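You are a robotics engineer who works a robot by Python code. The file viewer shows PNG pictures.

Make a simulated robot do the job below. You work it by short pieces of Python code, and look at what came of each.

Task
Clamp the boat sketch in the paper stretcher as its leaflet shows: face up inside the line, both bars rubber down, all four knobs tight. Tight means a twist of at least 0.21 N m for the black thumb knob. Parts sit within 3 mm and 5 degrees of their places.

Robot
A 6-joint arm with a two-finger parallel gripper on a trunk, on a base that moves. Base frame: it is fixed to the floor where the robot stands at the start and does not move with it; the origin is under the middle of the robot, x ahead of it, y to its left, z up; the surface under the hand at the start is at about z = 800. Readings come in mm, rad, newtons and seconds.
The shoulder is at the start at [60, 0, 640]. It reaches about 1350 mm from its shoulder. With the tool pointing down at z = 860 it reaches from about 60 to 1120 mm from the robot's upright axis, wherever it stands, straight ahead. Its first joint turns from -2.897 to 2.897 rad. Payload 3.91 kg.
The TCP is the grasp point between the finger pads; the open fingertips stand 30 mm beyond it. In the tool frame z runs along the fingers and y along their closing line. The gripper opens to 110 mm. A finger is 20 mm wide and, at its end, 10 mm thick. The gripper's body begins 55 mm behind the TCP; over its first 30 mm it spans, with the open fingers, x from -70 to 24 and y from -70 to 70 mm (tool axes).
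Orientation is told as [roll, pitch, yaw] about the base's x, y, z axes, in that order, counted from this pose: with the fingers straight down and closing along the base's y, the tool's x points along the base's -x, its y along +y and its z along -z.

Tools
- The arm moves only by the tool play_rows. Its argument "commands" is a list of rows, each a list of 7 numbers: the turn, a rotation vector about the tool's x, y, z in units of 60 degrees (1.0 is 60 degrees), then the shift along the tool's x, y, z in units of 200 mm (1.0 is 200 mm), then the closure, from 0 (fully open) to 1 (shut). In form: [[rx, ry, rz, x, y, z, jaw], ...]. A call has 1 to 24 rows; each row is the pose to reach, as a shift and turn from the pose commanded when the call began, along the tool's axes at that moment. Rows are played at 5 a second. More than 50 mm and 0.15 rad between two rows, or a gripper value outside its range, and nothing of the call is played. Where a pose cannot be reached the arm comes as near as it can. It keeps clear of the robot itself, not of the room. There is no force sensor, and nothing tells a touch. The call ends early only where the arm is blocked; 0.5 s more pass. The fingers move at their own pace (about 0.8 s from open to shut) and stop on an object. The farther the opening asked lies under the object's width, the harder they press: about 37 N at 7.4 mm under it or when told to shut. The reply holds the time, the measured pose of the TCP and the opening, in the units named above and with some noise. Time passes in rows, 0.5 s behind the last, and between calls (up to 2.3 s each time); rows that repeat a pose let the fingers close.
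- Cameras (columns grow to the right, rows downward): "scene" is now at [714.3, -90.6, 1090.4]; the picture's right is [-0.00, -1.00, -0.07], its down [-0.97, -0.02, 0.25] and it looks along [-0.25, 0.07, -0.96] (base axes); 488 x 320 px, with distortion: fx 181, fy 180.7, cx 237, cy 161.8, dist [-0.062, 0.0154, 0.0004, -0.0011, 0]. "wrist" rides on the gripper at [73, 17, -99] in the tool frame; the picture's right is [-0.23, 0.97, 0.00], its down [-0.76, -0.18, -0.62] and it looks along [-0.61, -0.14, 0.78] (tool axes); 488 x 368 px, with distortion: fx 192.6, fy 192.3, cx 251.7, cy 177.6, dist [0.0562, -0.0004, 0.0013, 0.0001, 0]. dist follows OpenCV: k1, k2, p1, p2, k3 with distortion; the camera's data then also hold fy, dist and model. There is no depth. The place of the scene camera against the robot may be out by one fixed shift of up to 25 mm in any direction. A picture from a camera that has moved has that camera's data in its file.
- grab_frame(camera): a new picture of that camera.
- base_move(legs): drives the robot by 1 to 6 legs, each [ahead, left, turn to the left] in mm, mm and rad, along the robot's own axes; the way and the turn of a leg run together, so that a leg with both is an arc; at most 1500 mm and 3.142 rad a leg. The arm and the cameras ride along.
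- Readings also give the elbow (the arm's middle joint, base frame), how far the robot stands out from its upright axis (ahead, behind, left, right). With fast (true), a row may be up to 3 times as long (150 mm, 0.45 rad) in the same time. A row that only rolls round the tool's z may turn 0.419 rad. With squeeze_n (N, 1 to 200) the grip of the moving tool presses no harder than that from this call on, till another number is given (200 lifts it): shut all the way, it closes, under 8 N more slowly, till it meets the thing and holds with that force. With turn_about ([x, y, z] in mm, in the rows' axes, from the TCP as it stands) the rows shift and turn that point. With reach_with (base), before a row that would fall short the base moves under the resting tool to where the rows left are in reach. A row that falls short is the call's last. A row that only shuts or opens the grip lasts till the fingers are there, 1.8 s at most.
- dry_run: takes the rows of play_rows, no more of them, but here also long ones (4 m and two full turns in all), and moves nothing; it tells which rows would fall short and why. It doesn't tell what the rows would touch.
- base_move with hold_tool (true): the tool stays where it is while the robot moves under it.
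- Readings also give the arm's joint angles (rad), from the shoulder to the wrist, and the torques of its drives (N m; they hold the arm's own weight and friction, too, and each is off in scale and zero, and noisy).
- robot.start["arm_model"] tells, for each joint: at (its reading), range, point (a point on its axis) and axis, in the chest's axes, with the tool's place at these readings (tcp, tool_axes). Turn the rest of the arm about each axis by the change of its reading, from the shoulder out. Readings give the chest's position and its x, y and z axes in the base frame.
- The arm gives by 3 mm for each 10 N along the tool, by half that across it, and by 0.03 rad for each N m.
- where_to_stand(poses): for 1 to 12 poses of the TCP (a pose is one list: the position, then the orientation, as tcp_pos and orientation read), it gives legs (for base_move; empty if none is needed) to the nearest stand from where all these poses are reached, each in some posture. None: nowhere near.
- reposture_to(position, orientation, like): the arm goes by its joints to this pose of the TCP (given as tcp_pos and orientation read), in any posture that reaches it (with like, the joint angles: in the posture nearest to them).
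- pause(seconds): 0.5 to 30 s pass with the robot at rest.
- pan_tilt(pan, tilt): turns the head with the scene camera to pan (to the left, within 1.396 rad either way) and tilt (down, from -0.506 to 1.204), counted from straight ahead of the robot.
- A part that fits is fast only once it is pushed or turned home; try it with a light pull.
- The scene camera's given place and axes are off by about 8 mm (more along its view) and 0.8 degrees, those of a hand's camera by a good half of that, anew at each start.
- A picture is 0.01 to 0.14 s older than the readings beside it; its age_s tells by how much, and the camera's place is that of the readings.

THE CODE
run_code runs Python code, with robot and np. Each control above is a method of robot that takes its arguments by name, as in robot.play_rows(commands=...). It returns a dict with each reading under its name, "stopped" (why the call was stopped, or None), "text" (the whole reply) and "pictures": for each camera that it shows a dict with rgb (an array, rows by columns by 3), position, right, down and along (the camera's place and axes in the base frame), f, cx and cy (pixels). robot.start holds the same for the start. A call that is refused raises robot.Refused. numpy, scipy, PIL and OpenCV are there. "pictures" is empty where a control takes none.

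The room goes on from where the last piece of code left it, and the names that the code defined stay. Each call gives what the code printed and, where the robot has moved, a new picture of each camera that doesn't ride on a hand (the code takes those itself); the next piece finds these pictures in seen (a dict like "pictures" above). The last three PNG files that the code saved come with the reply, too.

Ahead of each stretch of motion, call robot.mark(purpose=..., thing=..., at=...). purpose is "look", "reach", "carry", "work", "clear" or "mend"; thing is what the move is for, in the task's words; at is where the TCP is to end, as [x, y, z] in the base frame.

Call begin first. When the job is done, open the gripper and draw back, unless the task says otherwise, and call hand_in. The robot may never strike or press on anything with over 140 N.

Request:
begin()

```text
The code runs in /workdir/runs/start0.
t: 0.0
tcp_pos: [636.3, -100.2, 1089.1]
orientation: [0.0, 0.001, 0.001]
opening: 109.8
joint angles: [0.173, -0.017, 0.0, 1.56, 0.0, 1.597, -0.173]
joint torques: [1.51, -25.56, 0.99, -19.15, 0.02, 0.27, -0.17]
elbow: [96.7, -4.2, 1233.7]
robot x, y, heading: [-0.7, -2.4, 0.005]
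stands out: [755.0, 305.0, 305.0, 305.0]
chest position: [61.1, 0.7, 639.9]
chest axes: [[1.0, 0.0, -0.0029], [0.0, 1.0, 0.0003], [0.0029, -0.0003, 1.0]]
head pan, tilt: [0.075, 0.253]
at 0 s; pictures: scene
```

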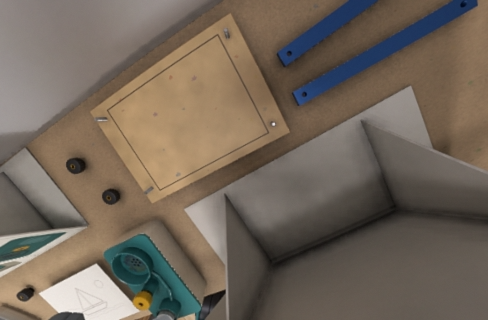

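```python
import numpy as np, cv2, json
from PIL import Image
print({k:(v if k not in('pictures',) else None) for k,v in robot.start.items()})
def show(p,name,s=3):
    im=Image.fromarray(p['rgb']); im=im.resize((im.width*s,im.height*s),Image.BICUBIC); im.save(name)
for c in ['scene','wrist']:
    r=robot.grab_frame(camera=c)
    p=r['pictures'][c]
    print({k:v for k,v in p.items() if k!='rgb'})
    show(p,c+'.png')
    globals()['p0_'+c]=p
```

```text
{'stopped': None, 'text': 't: 0.0\ntcp_pos: [636.3, -100.2, 1089.1]\norientation: [0.0, 0.001, 0.001]\nopening: 109.8\njoint angles: [0.173, -0.017, 0.0, 1.56, 0.0, 1.597, -0.173]\njoint torques: [1.51, -25.56, 0.99, -19.15, 0.02, 0.27, -0.17]\nelbow: [96.7, -4.2, 1233.7]\nrobot x, y, heading: [-0.7, -2.4, 0.005]\nstands out: [755.0, 305.0, 305.0, 305.0]\nchest position: [61.1, 0.7, 639.9]\nchest axes: [[1.0, 0.0, -0.0029], [0.0, 1.0, 0.0003], [0.0029, -0.0003, 1.0]]\nhead pan, tilt: [0.075, 0.253]', 't': 0.0, 'tcp_pos': [636.3, -100.2, 1089.1], 'orientation': [0.0, 0.001, 0.001], 'opening': 109.8, 'joint angles': [0.173, -0.017, 0.0, 1.56, 0.0, 1.597, -0.173], 'joint torques': [1.51, -25.56, 0.99, -19.15, 0.02, 0.27, -0.17], 'elbow': [96.7, -4.2, 1233.7], 'robot x, y, heading': [-0.7, -2.4, 0.005], 'stands out': [755.0, 305.0, 305.0, 305.0], 'chest position': [61.1, 0.7, 639.9], 'chest axes': [[1.0, 0.0, -0.0029], [0.0, 1.0, 0.0003], [0.0029, -0.0003, 1.0]], 'head pan, tilt': [0.075, 0.253], 'pictures': None, 'arm_model': {'at': [0.17226, -0.01728, 0.0, 1.5598, 0.00035, 1.59698, -0.17209], 'range': [[-2.86234, 2.86234], [-1.46608, 2.05949], [0.0, 0.0], [0.03491, 2.56563], [-2.86234, 2.86234], [-2.00713, 2.00713], [-3.00197, 3.00197]], 'point': [[-1.4, 0.2, -149.3], [-1.9, 0.2, 0.7], [-5.4, 0.8, 178.5], [31.8, -5.7, 594.3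], [202.8, -35.5, 646.0], [569.2, -99.2, 657.6], [569.6, -99.3, 587.6]], 'axis': [[0.0029, -0.0003, -1.0], [0.1714, 0.9852, 0.0002], [0.0, 0.0, 0.0], [0.1714, 0.9852, 0.0002], [0.9847, -0.1713, 0.0312], [0.1714, 0.9852, 0.0006], [0.005, -0.0003, -1.0]], 'slides': [False, False, False, False, False, False, False], 'tcp': [570.3, -99.3, 452.6], 'tool_axes': [[-1.0, 0.0001, -0.005], [0.0001, 1.0, -0.0003], [0.005, -0.0003, -1.0]]}}
{'position': array([ 714.3,  -90.6, 1090.4]), 'right': array([-2.000e-04, -9.972e-01, -7.460e-02]), 'down': array([-0.9677, -0.0186,  0.2513]), 'along': array([-0.252 ,  0.0722, -0.965 ]), 'f': 181.0, 'cx': 237.0, 'cy': 161.8, 'fy': 180.7, 'dist': array([-0.062 ,  0.0154,  0.0004, -0.0011,  0.    ]), 'model': 'radial', 'age_s': 0.069}
{'position': array([ 564.1,  -83.2, 1186.1]), 'right': array([ 2.260e-01,  9.741e-01, -8.000e-04]), 'down': array([ 0.7632, -0.1766,  0.6215]), 'along': array([ 0.6053, -0.141 , -0.7834]), 'f': 192.6, 'cx': 251.7, 'cy': 177.6, 'fy': 192.3, 'dist': array([ 0.0562, -0.0004,  0.0013,  0.0001,  0.    ]), 'model': 'radial', 'age_s': 0.078}
at 0 s; pictures: scene.png, wrist.png
```

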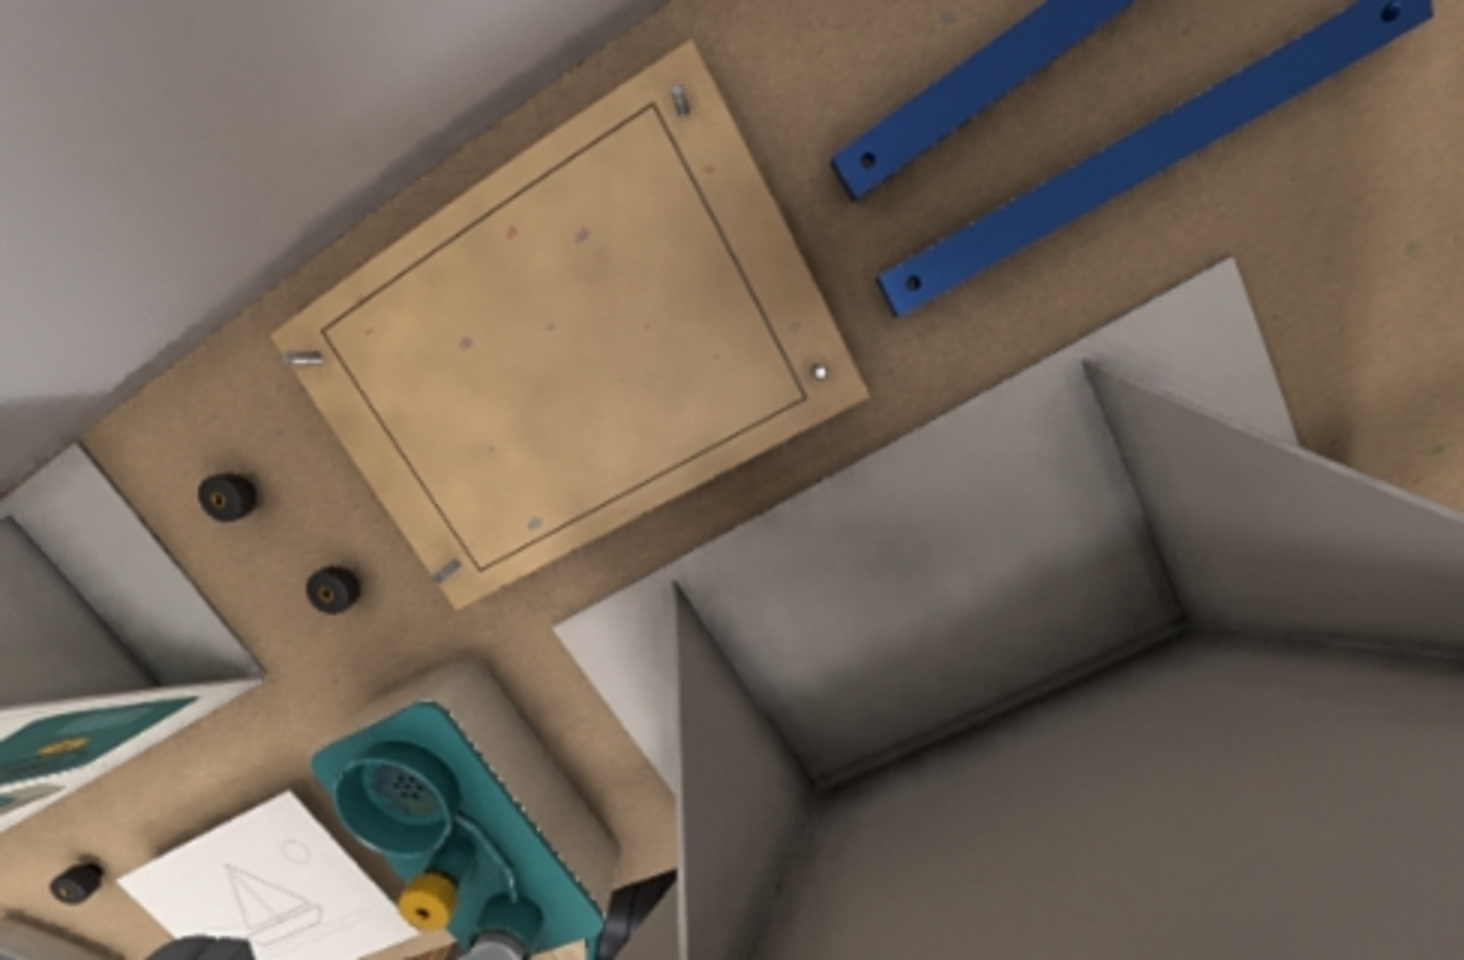

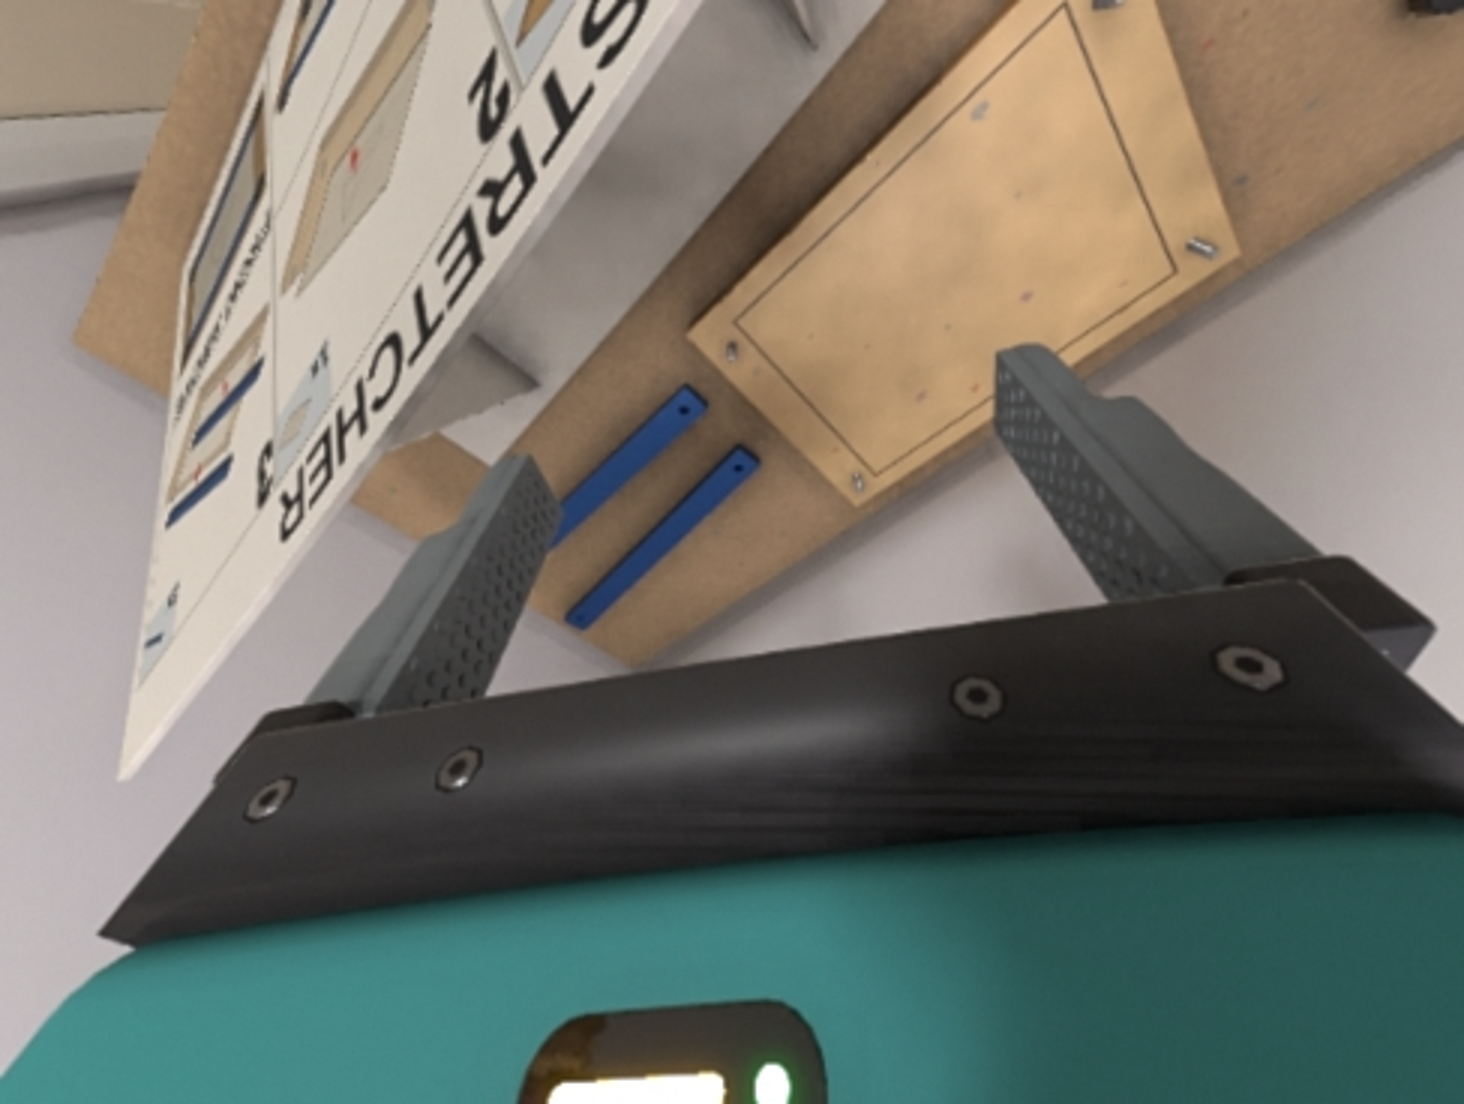

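```python
from scipy.spatial.transform import Rotation as Rot
def Kof(p): return np.array([[p['f'],0,p['cx']],[0,p.get('fy',p['f']),p['cy']],[0,0,1.]])
def Rof(p):
    R=np.array([p['right'],p['down'],p['along']],float)
    u,s,vt=np.linalg.svd(R); return u@vt
def rays(p,uv):
    uv=np.array(uv,float).reshape(-1,1,2)
    n=cv2.undistortPointsIter(uv,Kof(p),np.array(p['dist'],float),None,None,(cv2.TERM_CRITERIA_COUNT|cv2.TERM_CRITERIA_EPS,100,1e-9)).reshape(-1,2)
    d=np.c_[n,np.ones(len(n))]@Rof(p)
    return d/np.linalg.norm(d,axis=1)[:,None]
def onz(p,uv,z):
    d=rays(p,uv); o=np.array(p['position'],float)
    return o+d*((z-o[2])/d[:,2])[:,None]
def proj(p,X):
    X=np.array(X,float).reshape(-1,3)
    c=(X-np.array(p['position']))@Rof(p).T
    z=np.maximum(c[:,2],1e-6); x=c[:,0]/z; y=c[:,1]/z
    k1,k2,p1,p2,k3=p['dist']; r2=x*x+y*y
    g=1+k1*r2+k2*r2*r2+k3*r2**3
    xd=x*g+2*p1*x*y+p2*(r2+2*x*x); yd=y*g+p1*(r2+2*y*y)+2*p2*x*y
    uv=np.c_[p['f']*xd+p['cx'],p.get('fy',p['f'])*yd+p['cy']]
    uv[(c[:,2]<1)|(r2>6)]=-1000
    return uv
def ortho(p,xr,yr,z,s=1.0,grid=50,name=None):
    # picture: up = +x, left = +y
    xs=np.arange(xr[1],xr[0],-1/s); ys=np.arange(yr[1],yr[0],-1/s)
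    Y,X=np.meshgrid(ys,xs)
    uv=proj(p,np.c_[X.ravel(),Y.ravel(),np.full(X.size,z)]).reshape(X.shape+(2,)).astype(np.float32)
    im=cv2.remap(p['rgb'],uv[...,0],uv[...,1],cv2.INTER_CUBIC)
    if grid:
        for x in np.arange(np.ceil(xr[0]/grid)*grid,xr[1],grid):
            r=int(round((xr[1]-x)*s)); cv2.line(im,(0,r),(12,r),(255,255,0),1); cv2.putText(im,str(int(x)),(14,r+4),0,0.4,(255,255,0),1)
            for y in np.arange(np.ceil(yr[0]/grid)*grid,yr[1],grid):
                cv2.circle(im,(int(round((yr[1]-y)*s)),r),1,(255,0,0),-1)
        for y in np.arange(np.ceil(yr[0]/grid)*grid,yr[1],grid):
            c=int(round((yr[1]-y)*s)); cv2.line(im,(c,0),(c,12),(255,255,0),1); cv2.putText(im,str(int(y)),(c-12,24),0,0.4,(255,255,0),1)
    if name: Image.fromarray(im).save(name)
    return im
np.set_printoptions(precision=1,suppress=True,linewidth=160)
ortho(p0_scene,(100,1000),(-600,700),800,1.1,100,'o1.png')
ortho(p0_wrist,(100,1000),(-600,700),800,1.1,100,'o2.png');
```

```text
at 0 s; pictures: o1.png, o2.png
```

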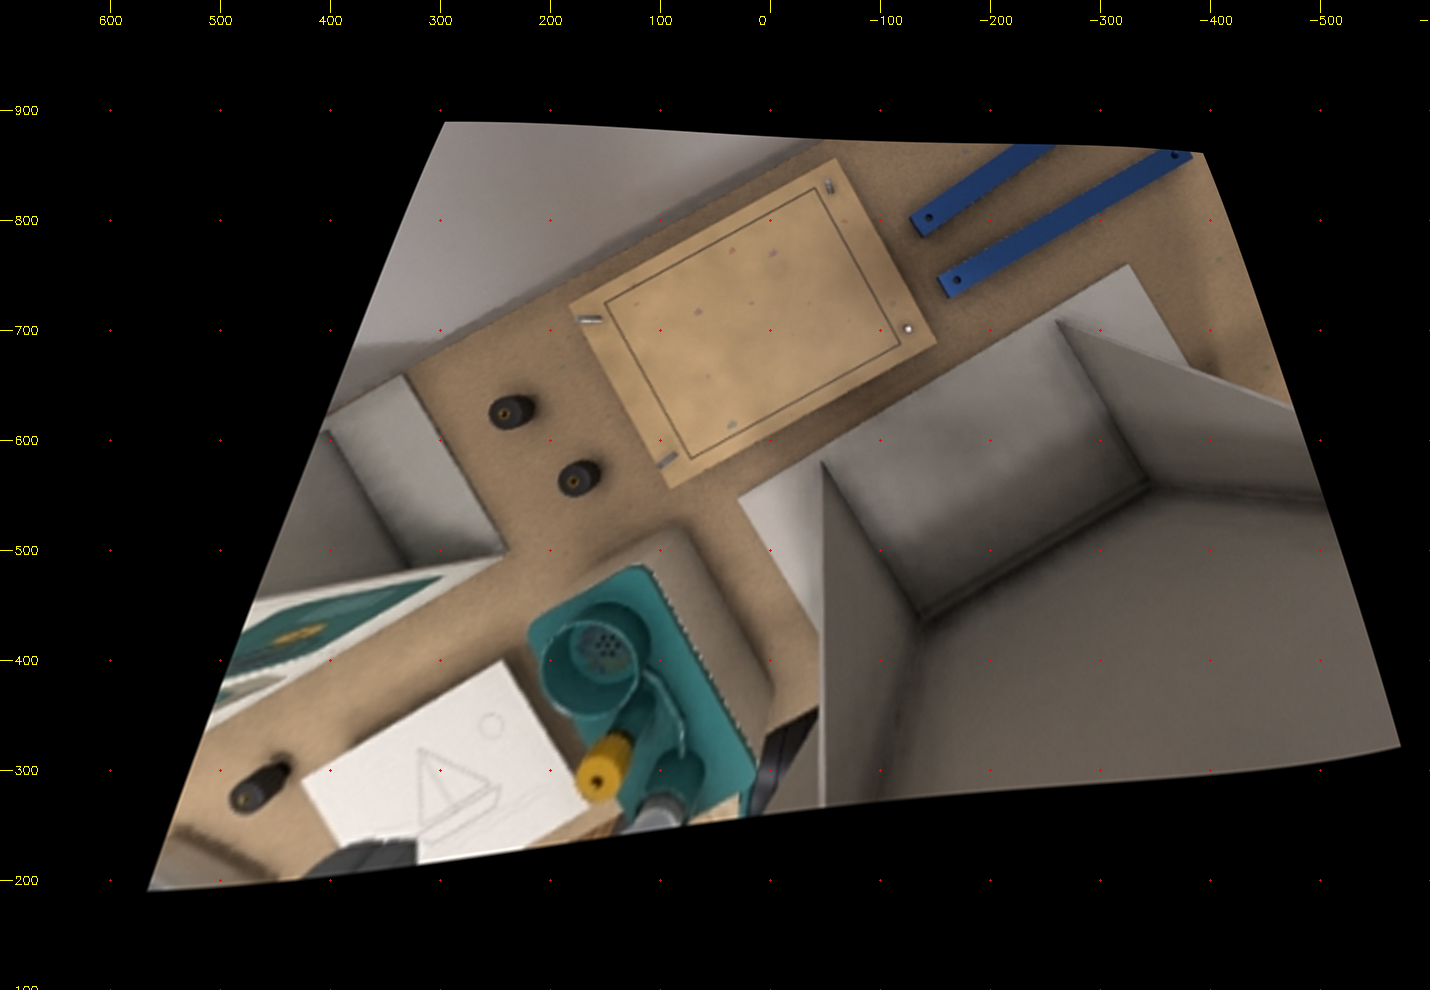

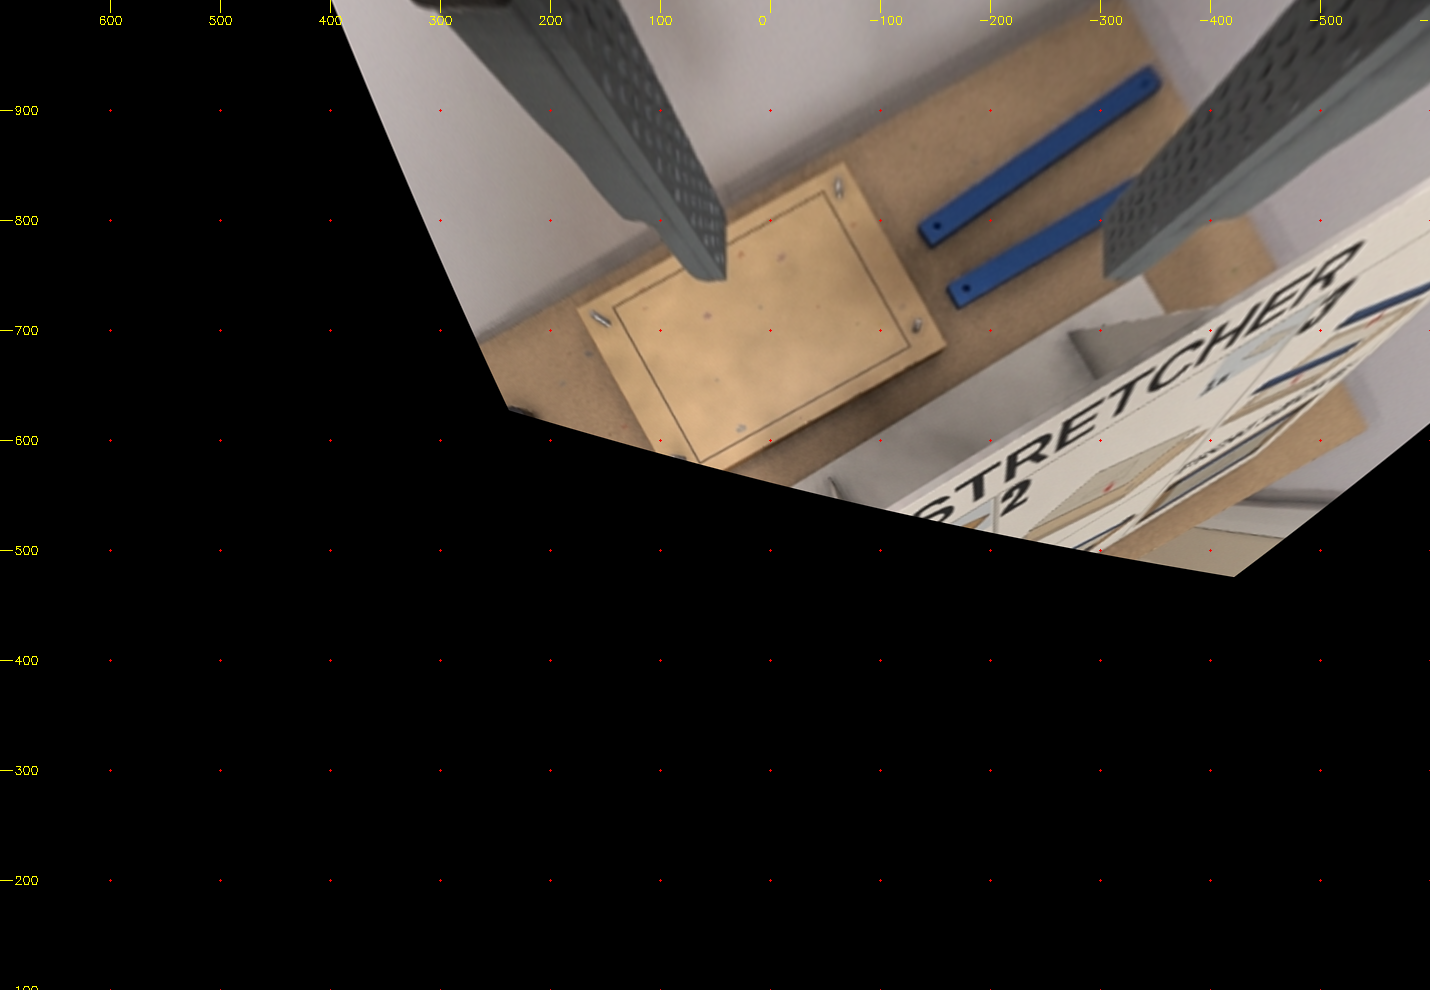

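```python
robot.mark(purpose="look",thing="boat sketch and knobs",at=[636,-100,1089])
r=robot.pan_tilt(pan=0.6,tilt=0.25)
print(r['text'])
p=r['pictures'].get('scene') or robot.grab_frame(camera='scene')['pictures']['scene']
np.set_printoptions(precision=3,suppress=True,linewidth=160)
print({k:v for k,v in p.items() if k!='rgb'})
p1_scene=p
show(p,'scene.png')
```

```text
t: 1.4
tcp_pos: [636.4, -100.6, 1088.9]
orientation: [0.0, 0.003, 0.001]
opening: 109.8
joint angles: [0.173, -0.017, 0.0, 1.56, 0.0, 1.597, -0.173]
joint torques: [1.2, -25.52, 0.24, -19.32, 0.0, 0.26, -0.09]
elbow: [96.3, -8.8, 1234.1]
robot x, y, heading: [-0.7, -2.4, 0.005]
stands out: [756.0, 305.0, 305.0, 305.0]
chest position: [61.1, 0.7, 639.9]
chest axes: [[1.0, 0.0, -0.0029], [0.0, 1.0, 0.0003], [0.0029, -0.0003, 1.0]]
head pan, tilt: [0.6, 0.251]
{'position': array([ 714.9,  -28.3, 1112.1]), 'right': array([-0.001, -0.825, -0.566]), 'down': array([-0.968, -0.14 ,  0.206]), 'along': array([-0.249,  0.548, -0.798]), 'f': 181.0, 'cx': 237.0, 'cy': 161.8, 'fy': 180.7, 'dist': array([-0.062,  0.015,  0.   , -0.001,  0.   ]), 'model': 'radial', 'age_s': 0.082}
at 1 s; pictures: scene, scene.png
```

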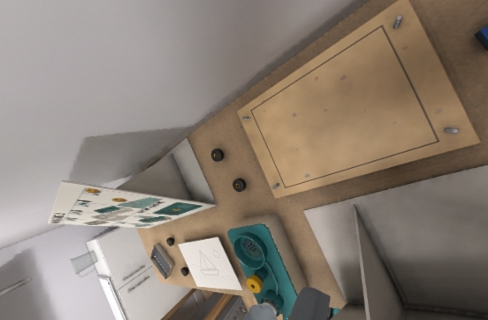

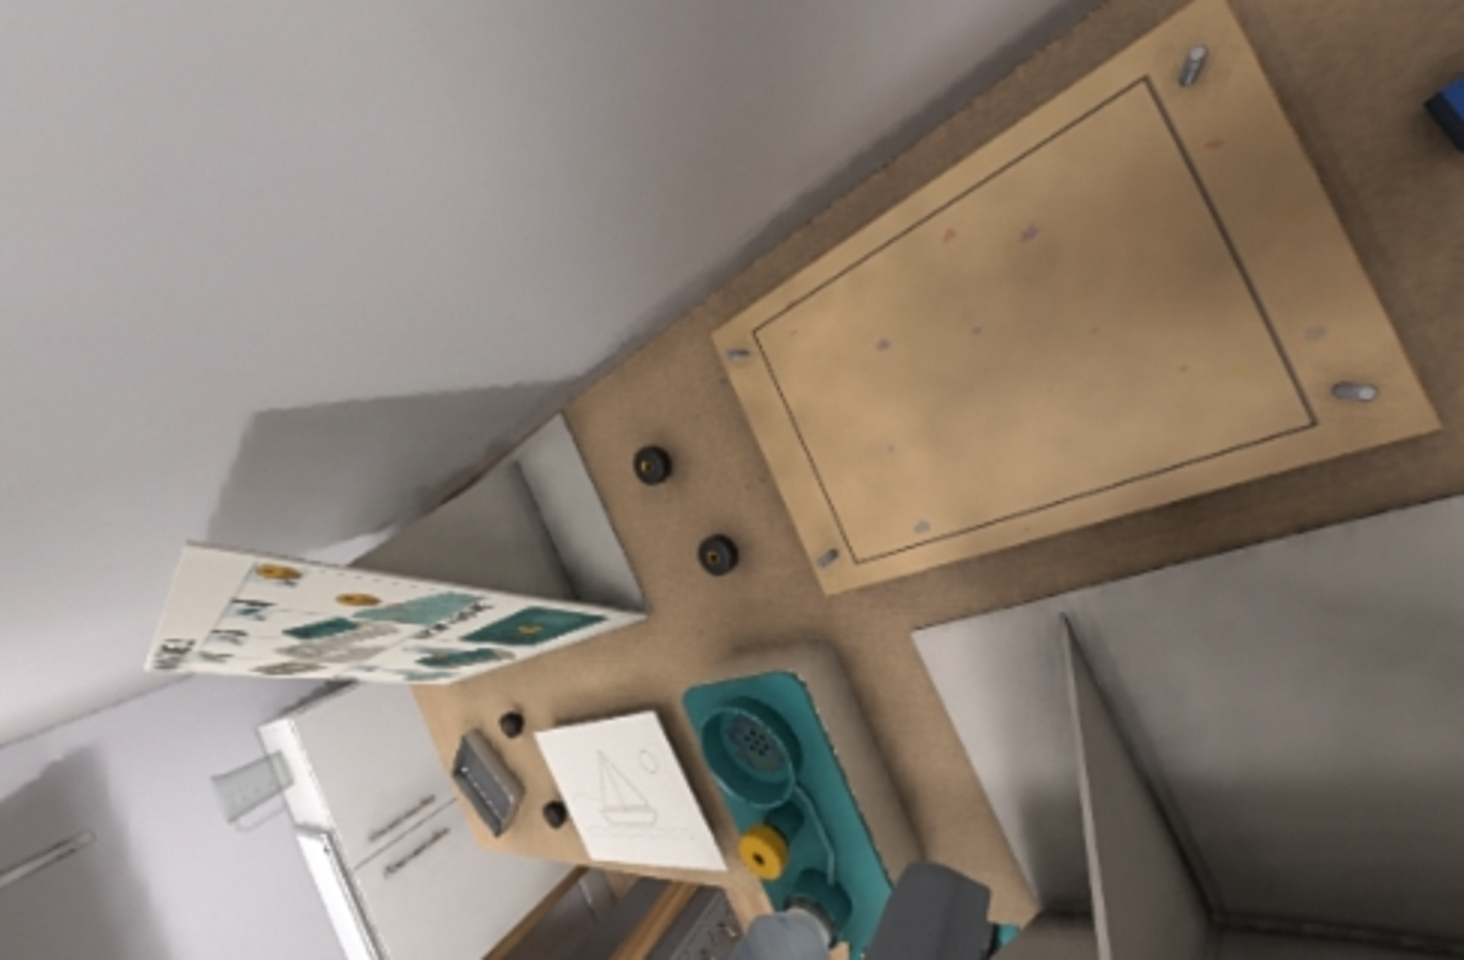

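```python
np.set_printoptions(precision=1,suppress=True,linewidth=160)
ortho(p1_scene,(0,950),(-300,800),800,1.2,100,'o1.png')
def tri(obs):
    A=np.zeros((3,3)); b=np.zeros(3); L=[]
    for p,uv in obs:
        d=rays(p,[uv])[0]; o=np.array(p['position'],float); M=np.eye(3)-np.outer(d,d); A+=M; b+=M@o; L.append((M,o))
    X=np.linalg.solve(A,b); return X,[round(float(np.linalg.norm(M@(X-o))),1) for M,o in L]
def u3(x,y,s=3): return ((x+.5)/s-.5,(y+.5)/s-.5)
for n,a,b,c in [('line far right',(654,103),(1147,78),(876,476)),('line near right',(805,398),(1316,425),(735,323)),('line near left',(481,570),(857,563),(1066,5)),('line far left',(322,331),(753,332),(1176,272))]:
    print(n,tri([(p0_scene,u3(*a)),(p1_scene,u3(*b))]),tri([(p0_scene,u3(*a)),(p1_scene,u3(*b)),(p0_wrist,u3(*c))]))
for n,a,b in [('paper1',(289,791),(654,711)),('paper2',(117,880),(535,732)),('knob1',(218,498),(646,467)),('knob2',(326,594),(712,557)),('yellow',(422,913),(758,858)),('foot',(553,628),(912,632))]:
    print(n,tri([(p0_scene,u3(*a)),(p1_scene,u3(*b))]))
```

```text
line far right (array([835. , -38.2, 784.2]), [1.0, 1.0]) (array([833.5, -41.2, 789.3]), [2.1, 3.6, 5.4])
line near right (array([ 685.5, -120. ,  779.8]), [0.3, 0.3]) (array([ 687.3, -120.9,  791.6]), [2.1, 4.2, 6.3])
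line near left (array([575.3,  81.8, 781. ]), [0.4, 0.4]) (array([580.8,  73.6, 792.8]), [1.5, 4.1, 5.6])
line far left (array([725. , 161.9, 786.2]), [0.1, 0.1]) (array([724.3, 151.3, 796.5]), [1.6, 3.9, 5.5])
paper1 (array([380.4, 265.9, 781. ]), [1.2, 1.2])
paper2 (array([265.1, 459.3, 780.3]), [1.6, 1.6])
knob1 (array([616.9, 270.8, 774.6]), [0.3, 0.3])
knob2 (array([547.8, 206.3, 770.5]), [0.7, 0.7])
yellow (array([375.1, 108.5, 857.2]), [1.2, 1.2])
foot (array([523. ,  46.6, 757.6]), [0.9, 0.9])
at 1 s; pictures: o1.png
```

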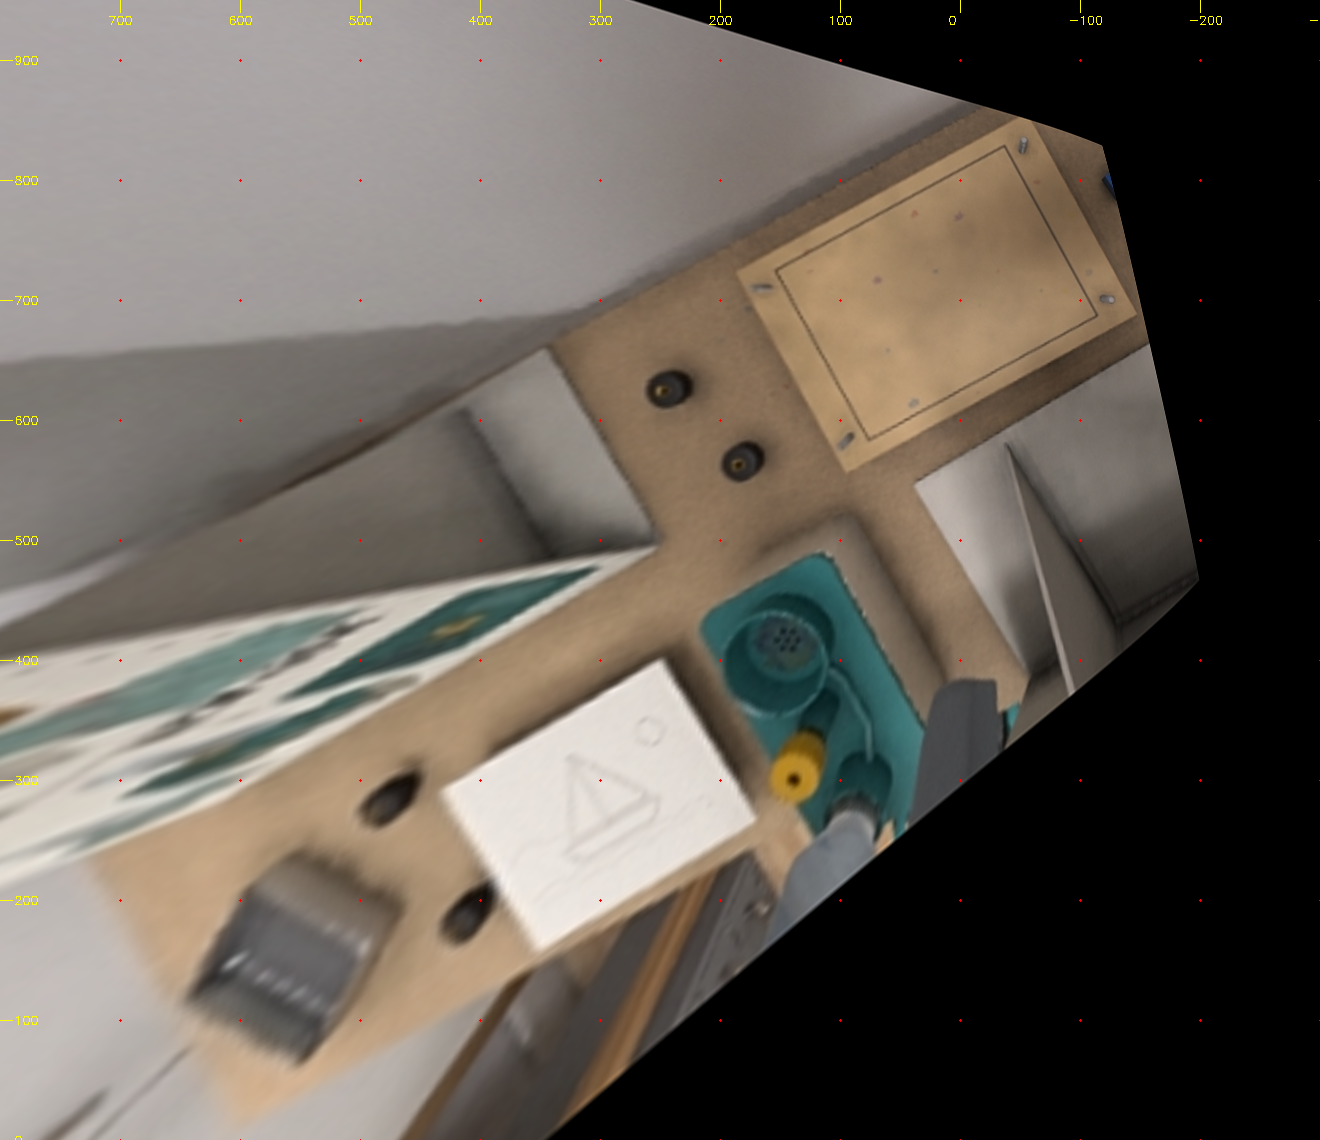

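```python
w=robot.grab_frame(camera='wrist')['pictures']['wrist']; show(w,'wrist.png',2)
robot.mark(purpose="look",thing="bars and leaflet",at=[636,-100,1089])
r=robot.pan_tilt(pan=-0.7,tilt=0.1)
print(r['text'])
p=r['pictures'].get('scene') or robot.grab_frame(camera='scene')['pictures']['scene']
np.set_printoptions(precision=3,suppress=True,linewidth=160)
print({k:v for k,v in p.items() if k!='rgb'})
p2_scene=p
show(p,'scene.png')
w=robot.grab_frame(camera='wrist')['pictures']['wrist']; show(w,'wrist2.png',2)
```

```text
t: 3.2
tcp_pos: [636.4, -100.6, 1088.9]
orientation: [0.0, 0.003, 0.001]
opening: 109.8
joint angles: [0.173, -0.017, 0.0, 1.56, 0.0, 1.597, -0.173]
joint torques: [0.7, -25.26, 0.27, -19.24, -0.1, 0.19, -0.03]
elbow: [96.3, -8.8, 1234.1]
robot x, y, heading: [-0.7, -2.4, 0.005]
stands out: [759.0, 305.0, 305.0, 305.0]
chest position: [61.1, 0.7, 639.9]
chest axes: [[1.0, 0.0, -0.0029], [0.0, 1.0, 0.0003], [0.0029, -0.0003, 1.0]]
head pan, tilt: [-0.7, 0.099]
{'position': array([ 734.2, -182.6, 1120. ]), 'right': array([ 0.001, -0.765,  0.644]), 'down': array([-0.995,  0.064,  0.078]), 'along': array([-0.101, -0.641, -0.761]), 'f': 181.0, 'cx': 237.0, 'cy': 161.8, 'fy': 180.7, 'dist': array([-0.062,  0.015,  0.   , -0.001,  0.   ]), 'model': 'radial', 'age_s': 0.079}
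at 3 s; pictures: scene, wrist.png, scene.png, wrist2.png
```

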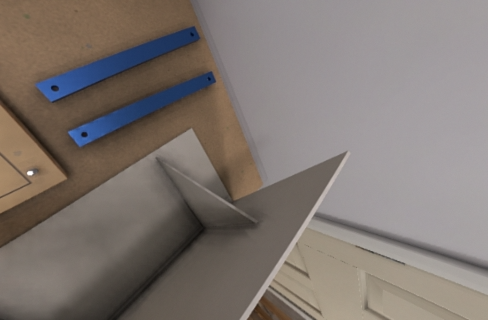

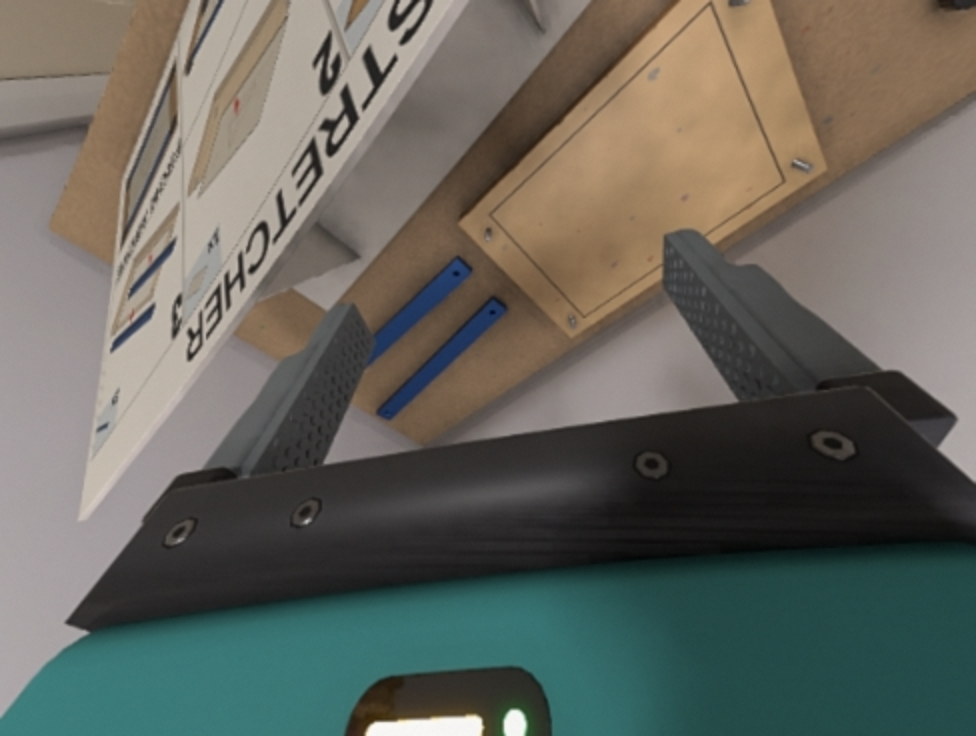

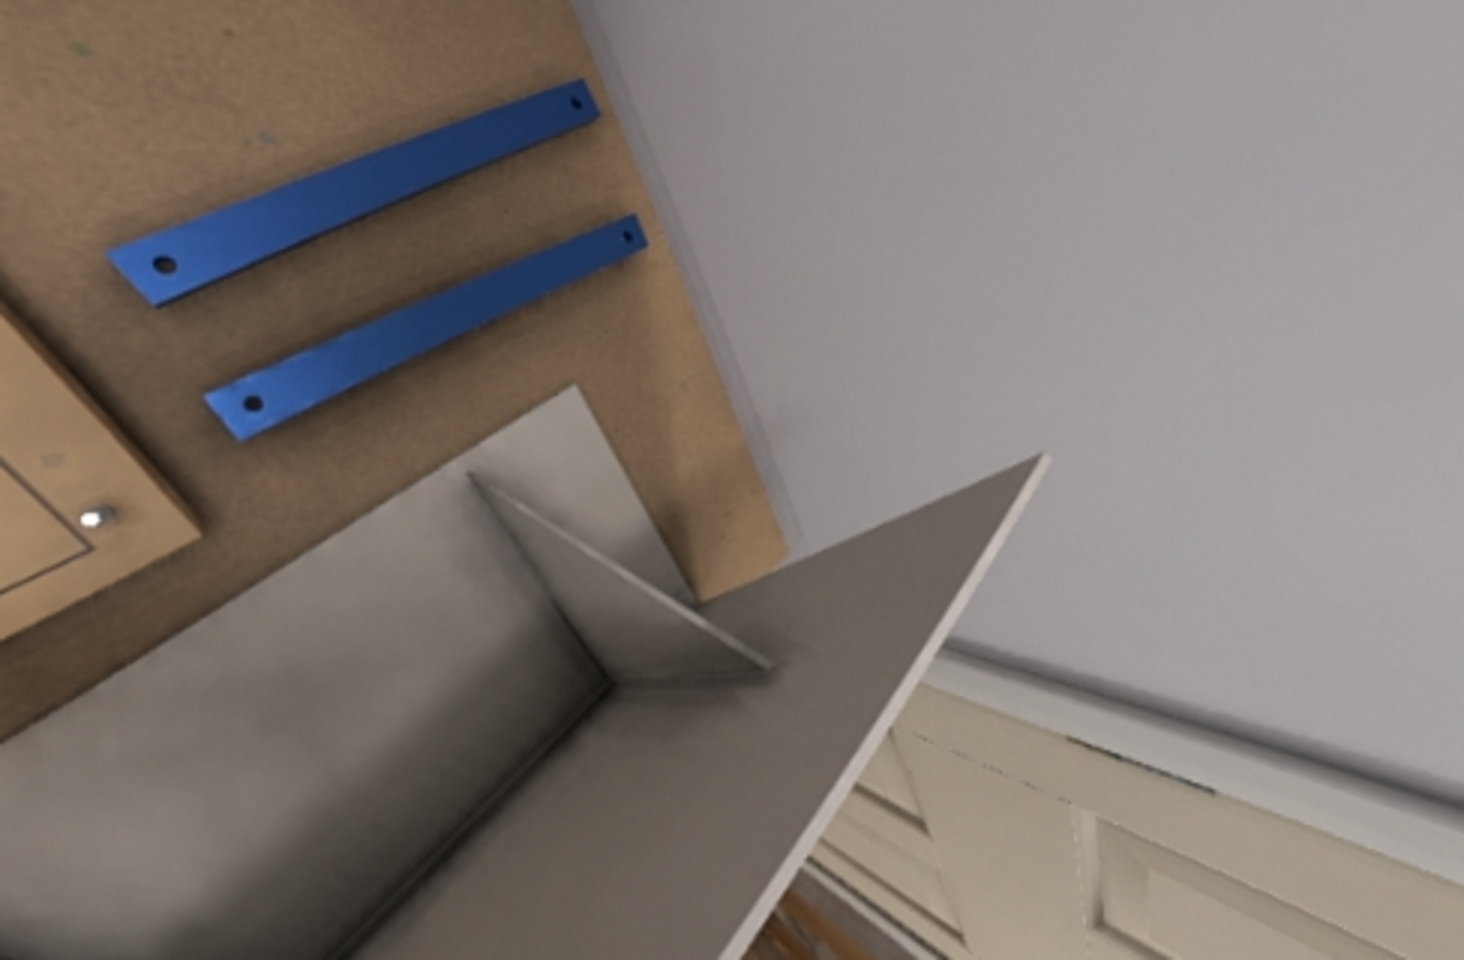

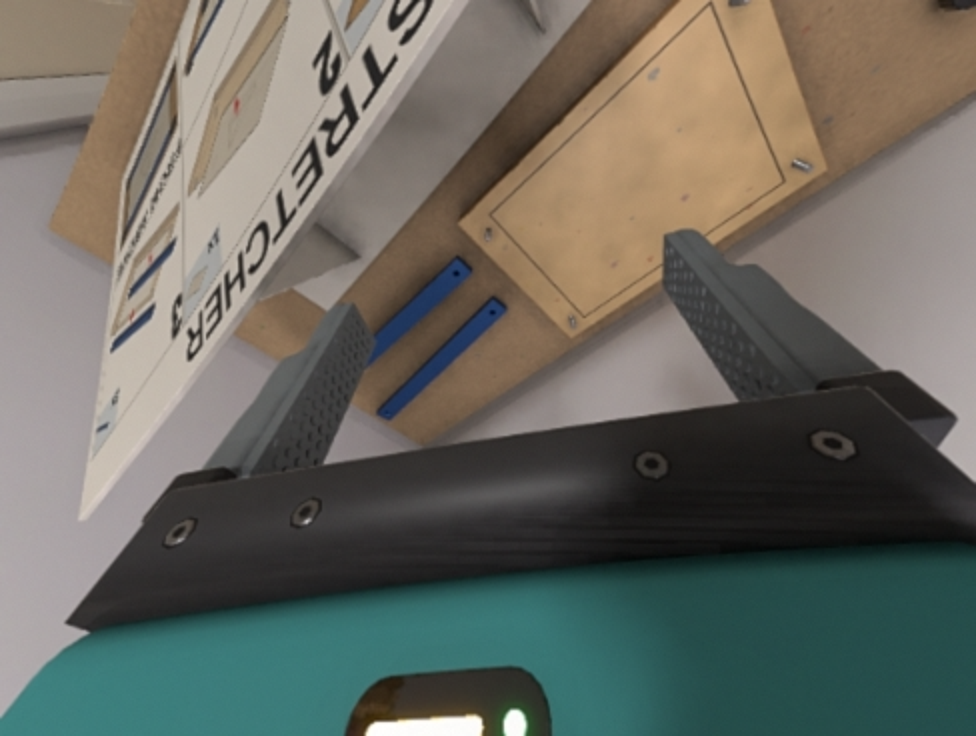

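```python
np.set_printoptions(precision=1,suppress=True,linewidth=160)
T,e=tri([(p2_scene,u3(1046,457)),(p0_wrist,u3(122,780))]); print('leaflet top right',T,e)
print('top edge more',onz(p2_scene,[u3(735,958)],T[2]),onz(p0_wrist,[u3(690,0),u3(400,420)],T[2]))
print('foot right back',tri([(p2_scene,u3(577,384)),(p0_scene,u3(1232,257))]))
print('rib foot',tri([(p2_scene,u3(468,471)),(p0_scene,u3(1086,361)),(p0_wrist,u3(540,385))]))
print('rib inner',tri([(p2_scene,u3(611,684)),(p0_scene,u3(1188,626))]))
print('rib top',onz(p2_scene,[u3(772,666)],950))
print('near bar holes',tri([(p2_scene,u3(253,403)),(p0_scene,u3(912,283))]),tri([(p2_scene,u3(627,236)),(p0_scene,u3(1390,12))]))
print('near bar holes w',tri([(p2_scene,u3(253,403)),(p0_scene,u3(912,283)),(p0_wrist,u3(685,410))]))
print('far bar holes',tri([(p2_scene,u3(165,264)),(p0_scene,u3(867,160))]),tri([(p2_scene,u3(575,103)),(p0_wrist,u3(580,617))]))
print('line near right',tri([(p2_scene,u3(92,549)),(p0_scene,u3(805,398)),(p1_scene,u3(1316,425))]))
print('stud top',tri([(p2_scene,u3(91,519)),(p0_scene,u3(820,372)),(p1_scene,u3(1368,393))]))
print('table corners',onz(p0_wrist,[u3(636,665),u3(73,342)],760),onz(p1_scene,[u3(478,846),u3(410,685)],760))
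print('leaflet2 top', rays(p1_scene,[u3(187,541),u3(146,668)]), onz(p1_scene,[u3(647,616),u3(445,683),u3(562,411)],760))
print('leaflet1 left foot', onz(p1_scene,[u3(912,632),u3(1035,915)],760))
```

```text
leaflet top right [ 726.5 -374.  1058.4] [0.6, 0.6]
top edge more [[ 640.8 -240.1 1058.4]] [[ 554.8  -91.9 1058.4]
 [ 609.5 -181.4 1058.4]]
foot right back (array([ 768.3, -364.6,  751.2]), [0.5, 0.5])
rib foot (array([ 709. , -282.6,  767.3]), [1.6, 2.1, 3.2])
rib inner (array([ 537. , -383.4,  758.1]), [0.7, 0.7])
rib top [[ 623.3 -363.3  950. ]]
near bar holes (array([ 749.1, -177.4,  769.8]), [0.2, 0.2]) (array([ 876.2, -397.5,  768.5]), [0.8, 0.8])
near bar holes w (array([ 748.4, -178.3,  778.3]), [1.0, 3.1, 3.9])
far bar holes (array([ 811.4, -148.9,  771.9]), [0.4, 0.4]) (array([ 962. , -363.9,  759.7]), [2.7, 2.7])
line near right (array([ 685.7, -119.1,  784.3]), [0.5, 0.7, 0.3])
stud top (array([ 701.1, -124.1,  807.6]), [0.4, 0.6, 0.2])
table corners [[1048.7 -336.6  760. ]
 [ 615.7 -589.6  760. ]] [[-78.3 682.8 760. ]
 [174.7 823.  760. ]]
leaflet2 top [[-0.2  1.  -0.1]
 [-0.4  0.9 -0.1]] [[465.8 288.8 760. ]
 [227.2 702.2 760. ]
 [655.1 390.1 760. ]]
leaflet1 left foot [[525.3  46.2 760. ]
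 [336.3 -59.2 760. ]]
at 3 s; pictures: none, as the robot has not moved
```

```python
from scipy.spatial.transform import Slerp
from scipy.interpolate import CubicSpline, PchipInterpolator
R0=np.diag([-1.,1,-1])
def Rrpy(o): return Rot.from_euler('xyz',o).as_matrix()@R0
def rpy(R): return Rot.from_matrix(R@R0.T).as_euler('xyz')
D=np.pi/180
AL=30.6*D
nv=np.array([np.cos(AL),np.sin(AL),0]); lv=np.array([-np.sin(AL),np.cos(AL),0]); zv=np.array([0,0,1.])
def TB(n,l,z): return n*nv+l*lv+z*zv
def BT(P): P=np.array(P,float); return np.stack([P@nv,P@lv,P@zv],-1)
S=dict(P=np.array([636.4,-100.4,1089.0]),R=Rrpy([0,0.002,0.001]),jaw=0.0,last=robot.start)
LOG=[]
def mkpath(way,vmax=45,wmax=0.135,smooth=True,P0=None,Rs=None,j0=None,ease=True):
    """way: list of (P,R,jaw); returns list of poses, evenly paced, corners rounded"""
    Ps=[S['P'] if P0 is None else P0]+[np.array(w[0],float) for w in way]
    Rr=[S['R'] if Rs is None else Rs]+[w[1] for w in way]
    Js=[S['jaw'] if j0 is None else j0]+[w[2] for w in way]
    c=[0]
    for i in range(len(way)):
        v=way[i][3] if len(way[i])>3 else vmax
        c.append(c[-1]+max(np.linalg.norm(Ps[i+1]-Ps[i])/v,Rot.from_matrix(Rr[i].T@Rr[i+1]).magnitude()/wmax,1e-3))
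    c=np.array(c); sl=Slerp(c,Rot.from_matrix(Rr)); Ps=np.array(Ps)
    f=PchipInterpolator(c,Ps) if smooth and len(c)>2 else (lambda s: np.array([np.interp(s,c,Ps[:,k]) for k in range(3)]).T)
    N=max(1,int(np.ceil(c[-1])))
    while True:
        s=np.linspace(0,c[-1],N+1)
        Pp=f(s); Rp=sl(np.clip(s,0,c[-1]))
        if np.linalg.norm(np.diff(Pp,axis=0),axis=1).max()<49.5 and (Rp[:-1].inv()*Rp[1:]).magnitude().max()<0.149: break
        N+=1
    return [(Pp[i],Rp[i].as_matrix(),float(np.interp(s[i],c,Js))) for i in range(1,N+1)]
def torows(poses,P=None,R=None):
    P=S['P'] if P is None else P; R=S['R'] if R is None else R
    return [list(map(float,np.r_[Rot.from_matrix(R.T@r).as_rotvec()/(np.pi/3),R.T@(p-P)/200,np.clip(j,0,1)])) for p,r,j in poses]
def status(r):
    S['last']=r
    Pm=np.array(r['tcp_pos']); Rm=Rrpy(r['orientation'])
    print('t',r['t'],'tcp',r['tcp_pos'],'ori',r['orientation'],'open',r['opening'],'| meas-cmd',np.round(Pm-S['P'],1),np.round(Rot.from_matrix(Rm@S['R'].T).as_rotvec()*1000,0),'mrad | stopped',r['stopped'])
    print('   q',r['joint angles'],'tau',r['joint torques'])
def play(poses,**kw):
    for i in range(0,len(poses),24):
        ch=poses[i:i+24]
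        r=robot.play_rows(commands=torows(ch),**kw); LOG.append(r)
        S['P'],S['R'],S['jaw']=ch[-1]
        status(r)
        if r['stopped']:
            print(r['text']); S['P']=np.array(r['tcp_pos'],float); S['R']=Rrpy(r['orientation']); return r
    return r
def dry(poses):
    st=max(1,int(np.ceil(len(poses)/24)))
    ps=poses[::-1][::st][::-1]
    r=robot.dry_run(commands=torows(ps)); print(r['text']); return r
PIC={}
def snap(name,cams=('scene','wrist'),s=3):
    for c in cams:
        p=robot.grab_frame(camera=c)['pictures'][c]; p['reading']={k:S['last'][k] for k in ('tcp_pos','orientation','opening','joint angles','head pan, tilt','robot x, y, heading')}
        PIC[name+'_'+c[0]]=p
        if s: show(p,c+'.png',s)
PIC.update(p0_s=p0_scene,p0_w=p0_wrist,p1_s=p1_scene,p2_s=p2_scene)
Rl=Rrpy([0,-30*D,AL])
path=mkpath([([625,-110,1150],Rrpy([0,0,3*D]),0),(TB(300,-440,1160),Rrpy([0,-12*D,20*D]),0),(TB(120,-450,1050),Rl,0)])
print(len(path)); print(np.array([BT(p[0]) for p in path]))
dry(path);
```

```text
12
[[ 489.9 -411.5 1135.2]
 [ 476.  -413.8 1151.6]
 [ 447.3 -418.6 1155.1]
 [ 406.7 -425.2 1157.7]
 [ 361.1 -432.2 1159.2]
 [ 317.7 -438.1 1159.9]
 [ 281.6 -441.8 1158.6]
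 [ 247.4 -444.7 1149.1]
 [ 214.1 -447.1 1131.8]
 [ 181.7 -448.8 1108.5]
 [ 150.3 -449.8 1080.7]
 [ 120.  -450.  1050. ]]
every row is in reach
at 3 s; pictures: scene
```

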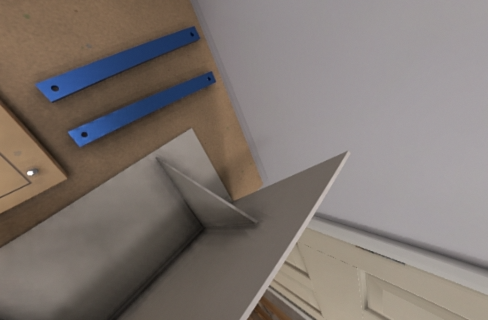

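```python
robot.mark(purpose="look",thing="leaflet of the paper stretcher",at=list(map(float,path[-1][0])))
r=play(path)
print(r['text'])
snap('leaf')
np.set_printoptions(precision=3,suppress=True,linewidth=160)
print({k:v for k,v in PIC['leaf_s'].items() if k!='rgb'})
```

```text
t 6.9 tcp [331.0, -325.1, 1047.0] ori [0.0, -0.525, 0.533] open 109.8 | meas-cmd [-1.4  1.1 -3. ] [ 1. -1. -1.] mrad | stopped None
   q [1.122, -0.3, 0.0, 1.944, 0.522, 1.55, -1.682] tau [1.63, -8.49, -0.01, -19.13, 0.77, 0.52, -0.13]
t: 6.9
tcp_pos: [331.0, -325.1, 1047.0]
orientation: [0.0, -0.525, 0.533]
opening: 109.8
joint angles: [1.122, -0.3, 0.0, 1.944, 0.522, 1.55, -1.682]
joint torques: [1.63, -8.49, -0.01, -19.13, 0.77, 0.52, -0.13]
elbow: [6.1, 120.6, 1220.9]
joints allow a turn about the tool's z of: [4.538, -1.222]
robot x, y, heading: [-0.7, -2.4, 0.005]
stands out: [425.0, 305.0, 305.0, 439.0]
chest position: [61.6, -1.8, 639.2]
chest axes: [[1.0, -0.0001, -0.0012], [0.0001, 1.0, 0.0005], [0.0012, -0.0005, 1.0]]
head pan, tilt: [-0.7, 0.099]
{'position': array([ 431.4, -361.5, 1124.5]), 'right': array([ 0.112, -0.822,  0.558]), 'down': array([-0.807, -0.403, -0.432]), 'along': array([ 0.58 , -0.402, -0.709]), 'f': 181.0, 'cx': 237.0, 'cy': 161.8, 'fy': 180.7, 'dist': array([-0.062,  0.015,  0.   , -0.001,  0.   ]), 'model': 'radial', 'age_s': 0.075, 'reading': {'tcp_pos': [331.0, -325.1, 1047.0], 'orientation': [0.0, -0.525, 0.533], 'opening': 109.8, 'joint angles': [1.122, -0.3, 0.0, 1.944, 0.522, 1.55, -1.682], 'head pan, tilt': [-0.7, 0.099], 'robot x, y, heading': [-0.7, -2.4, 0.005]}}
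at 7 s; pictures: scene, scene.png, wrist.png
```

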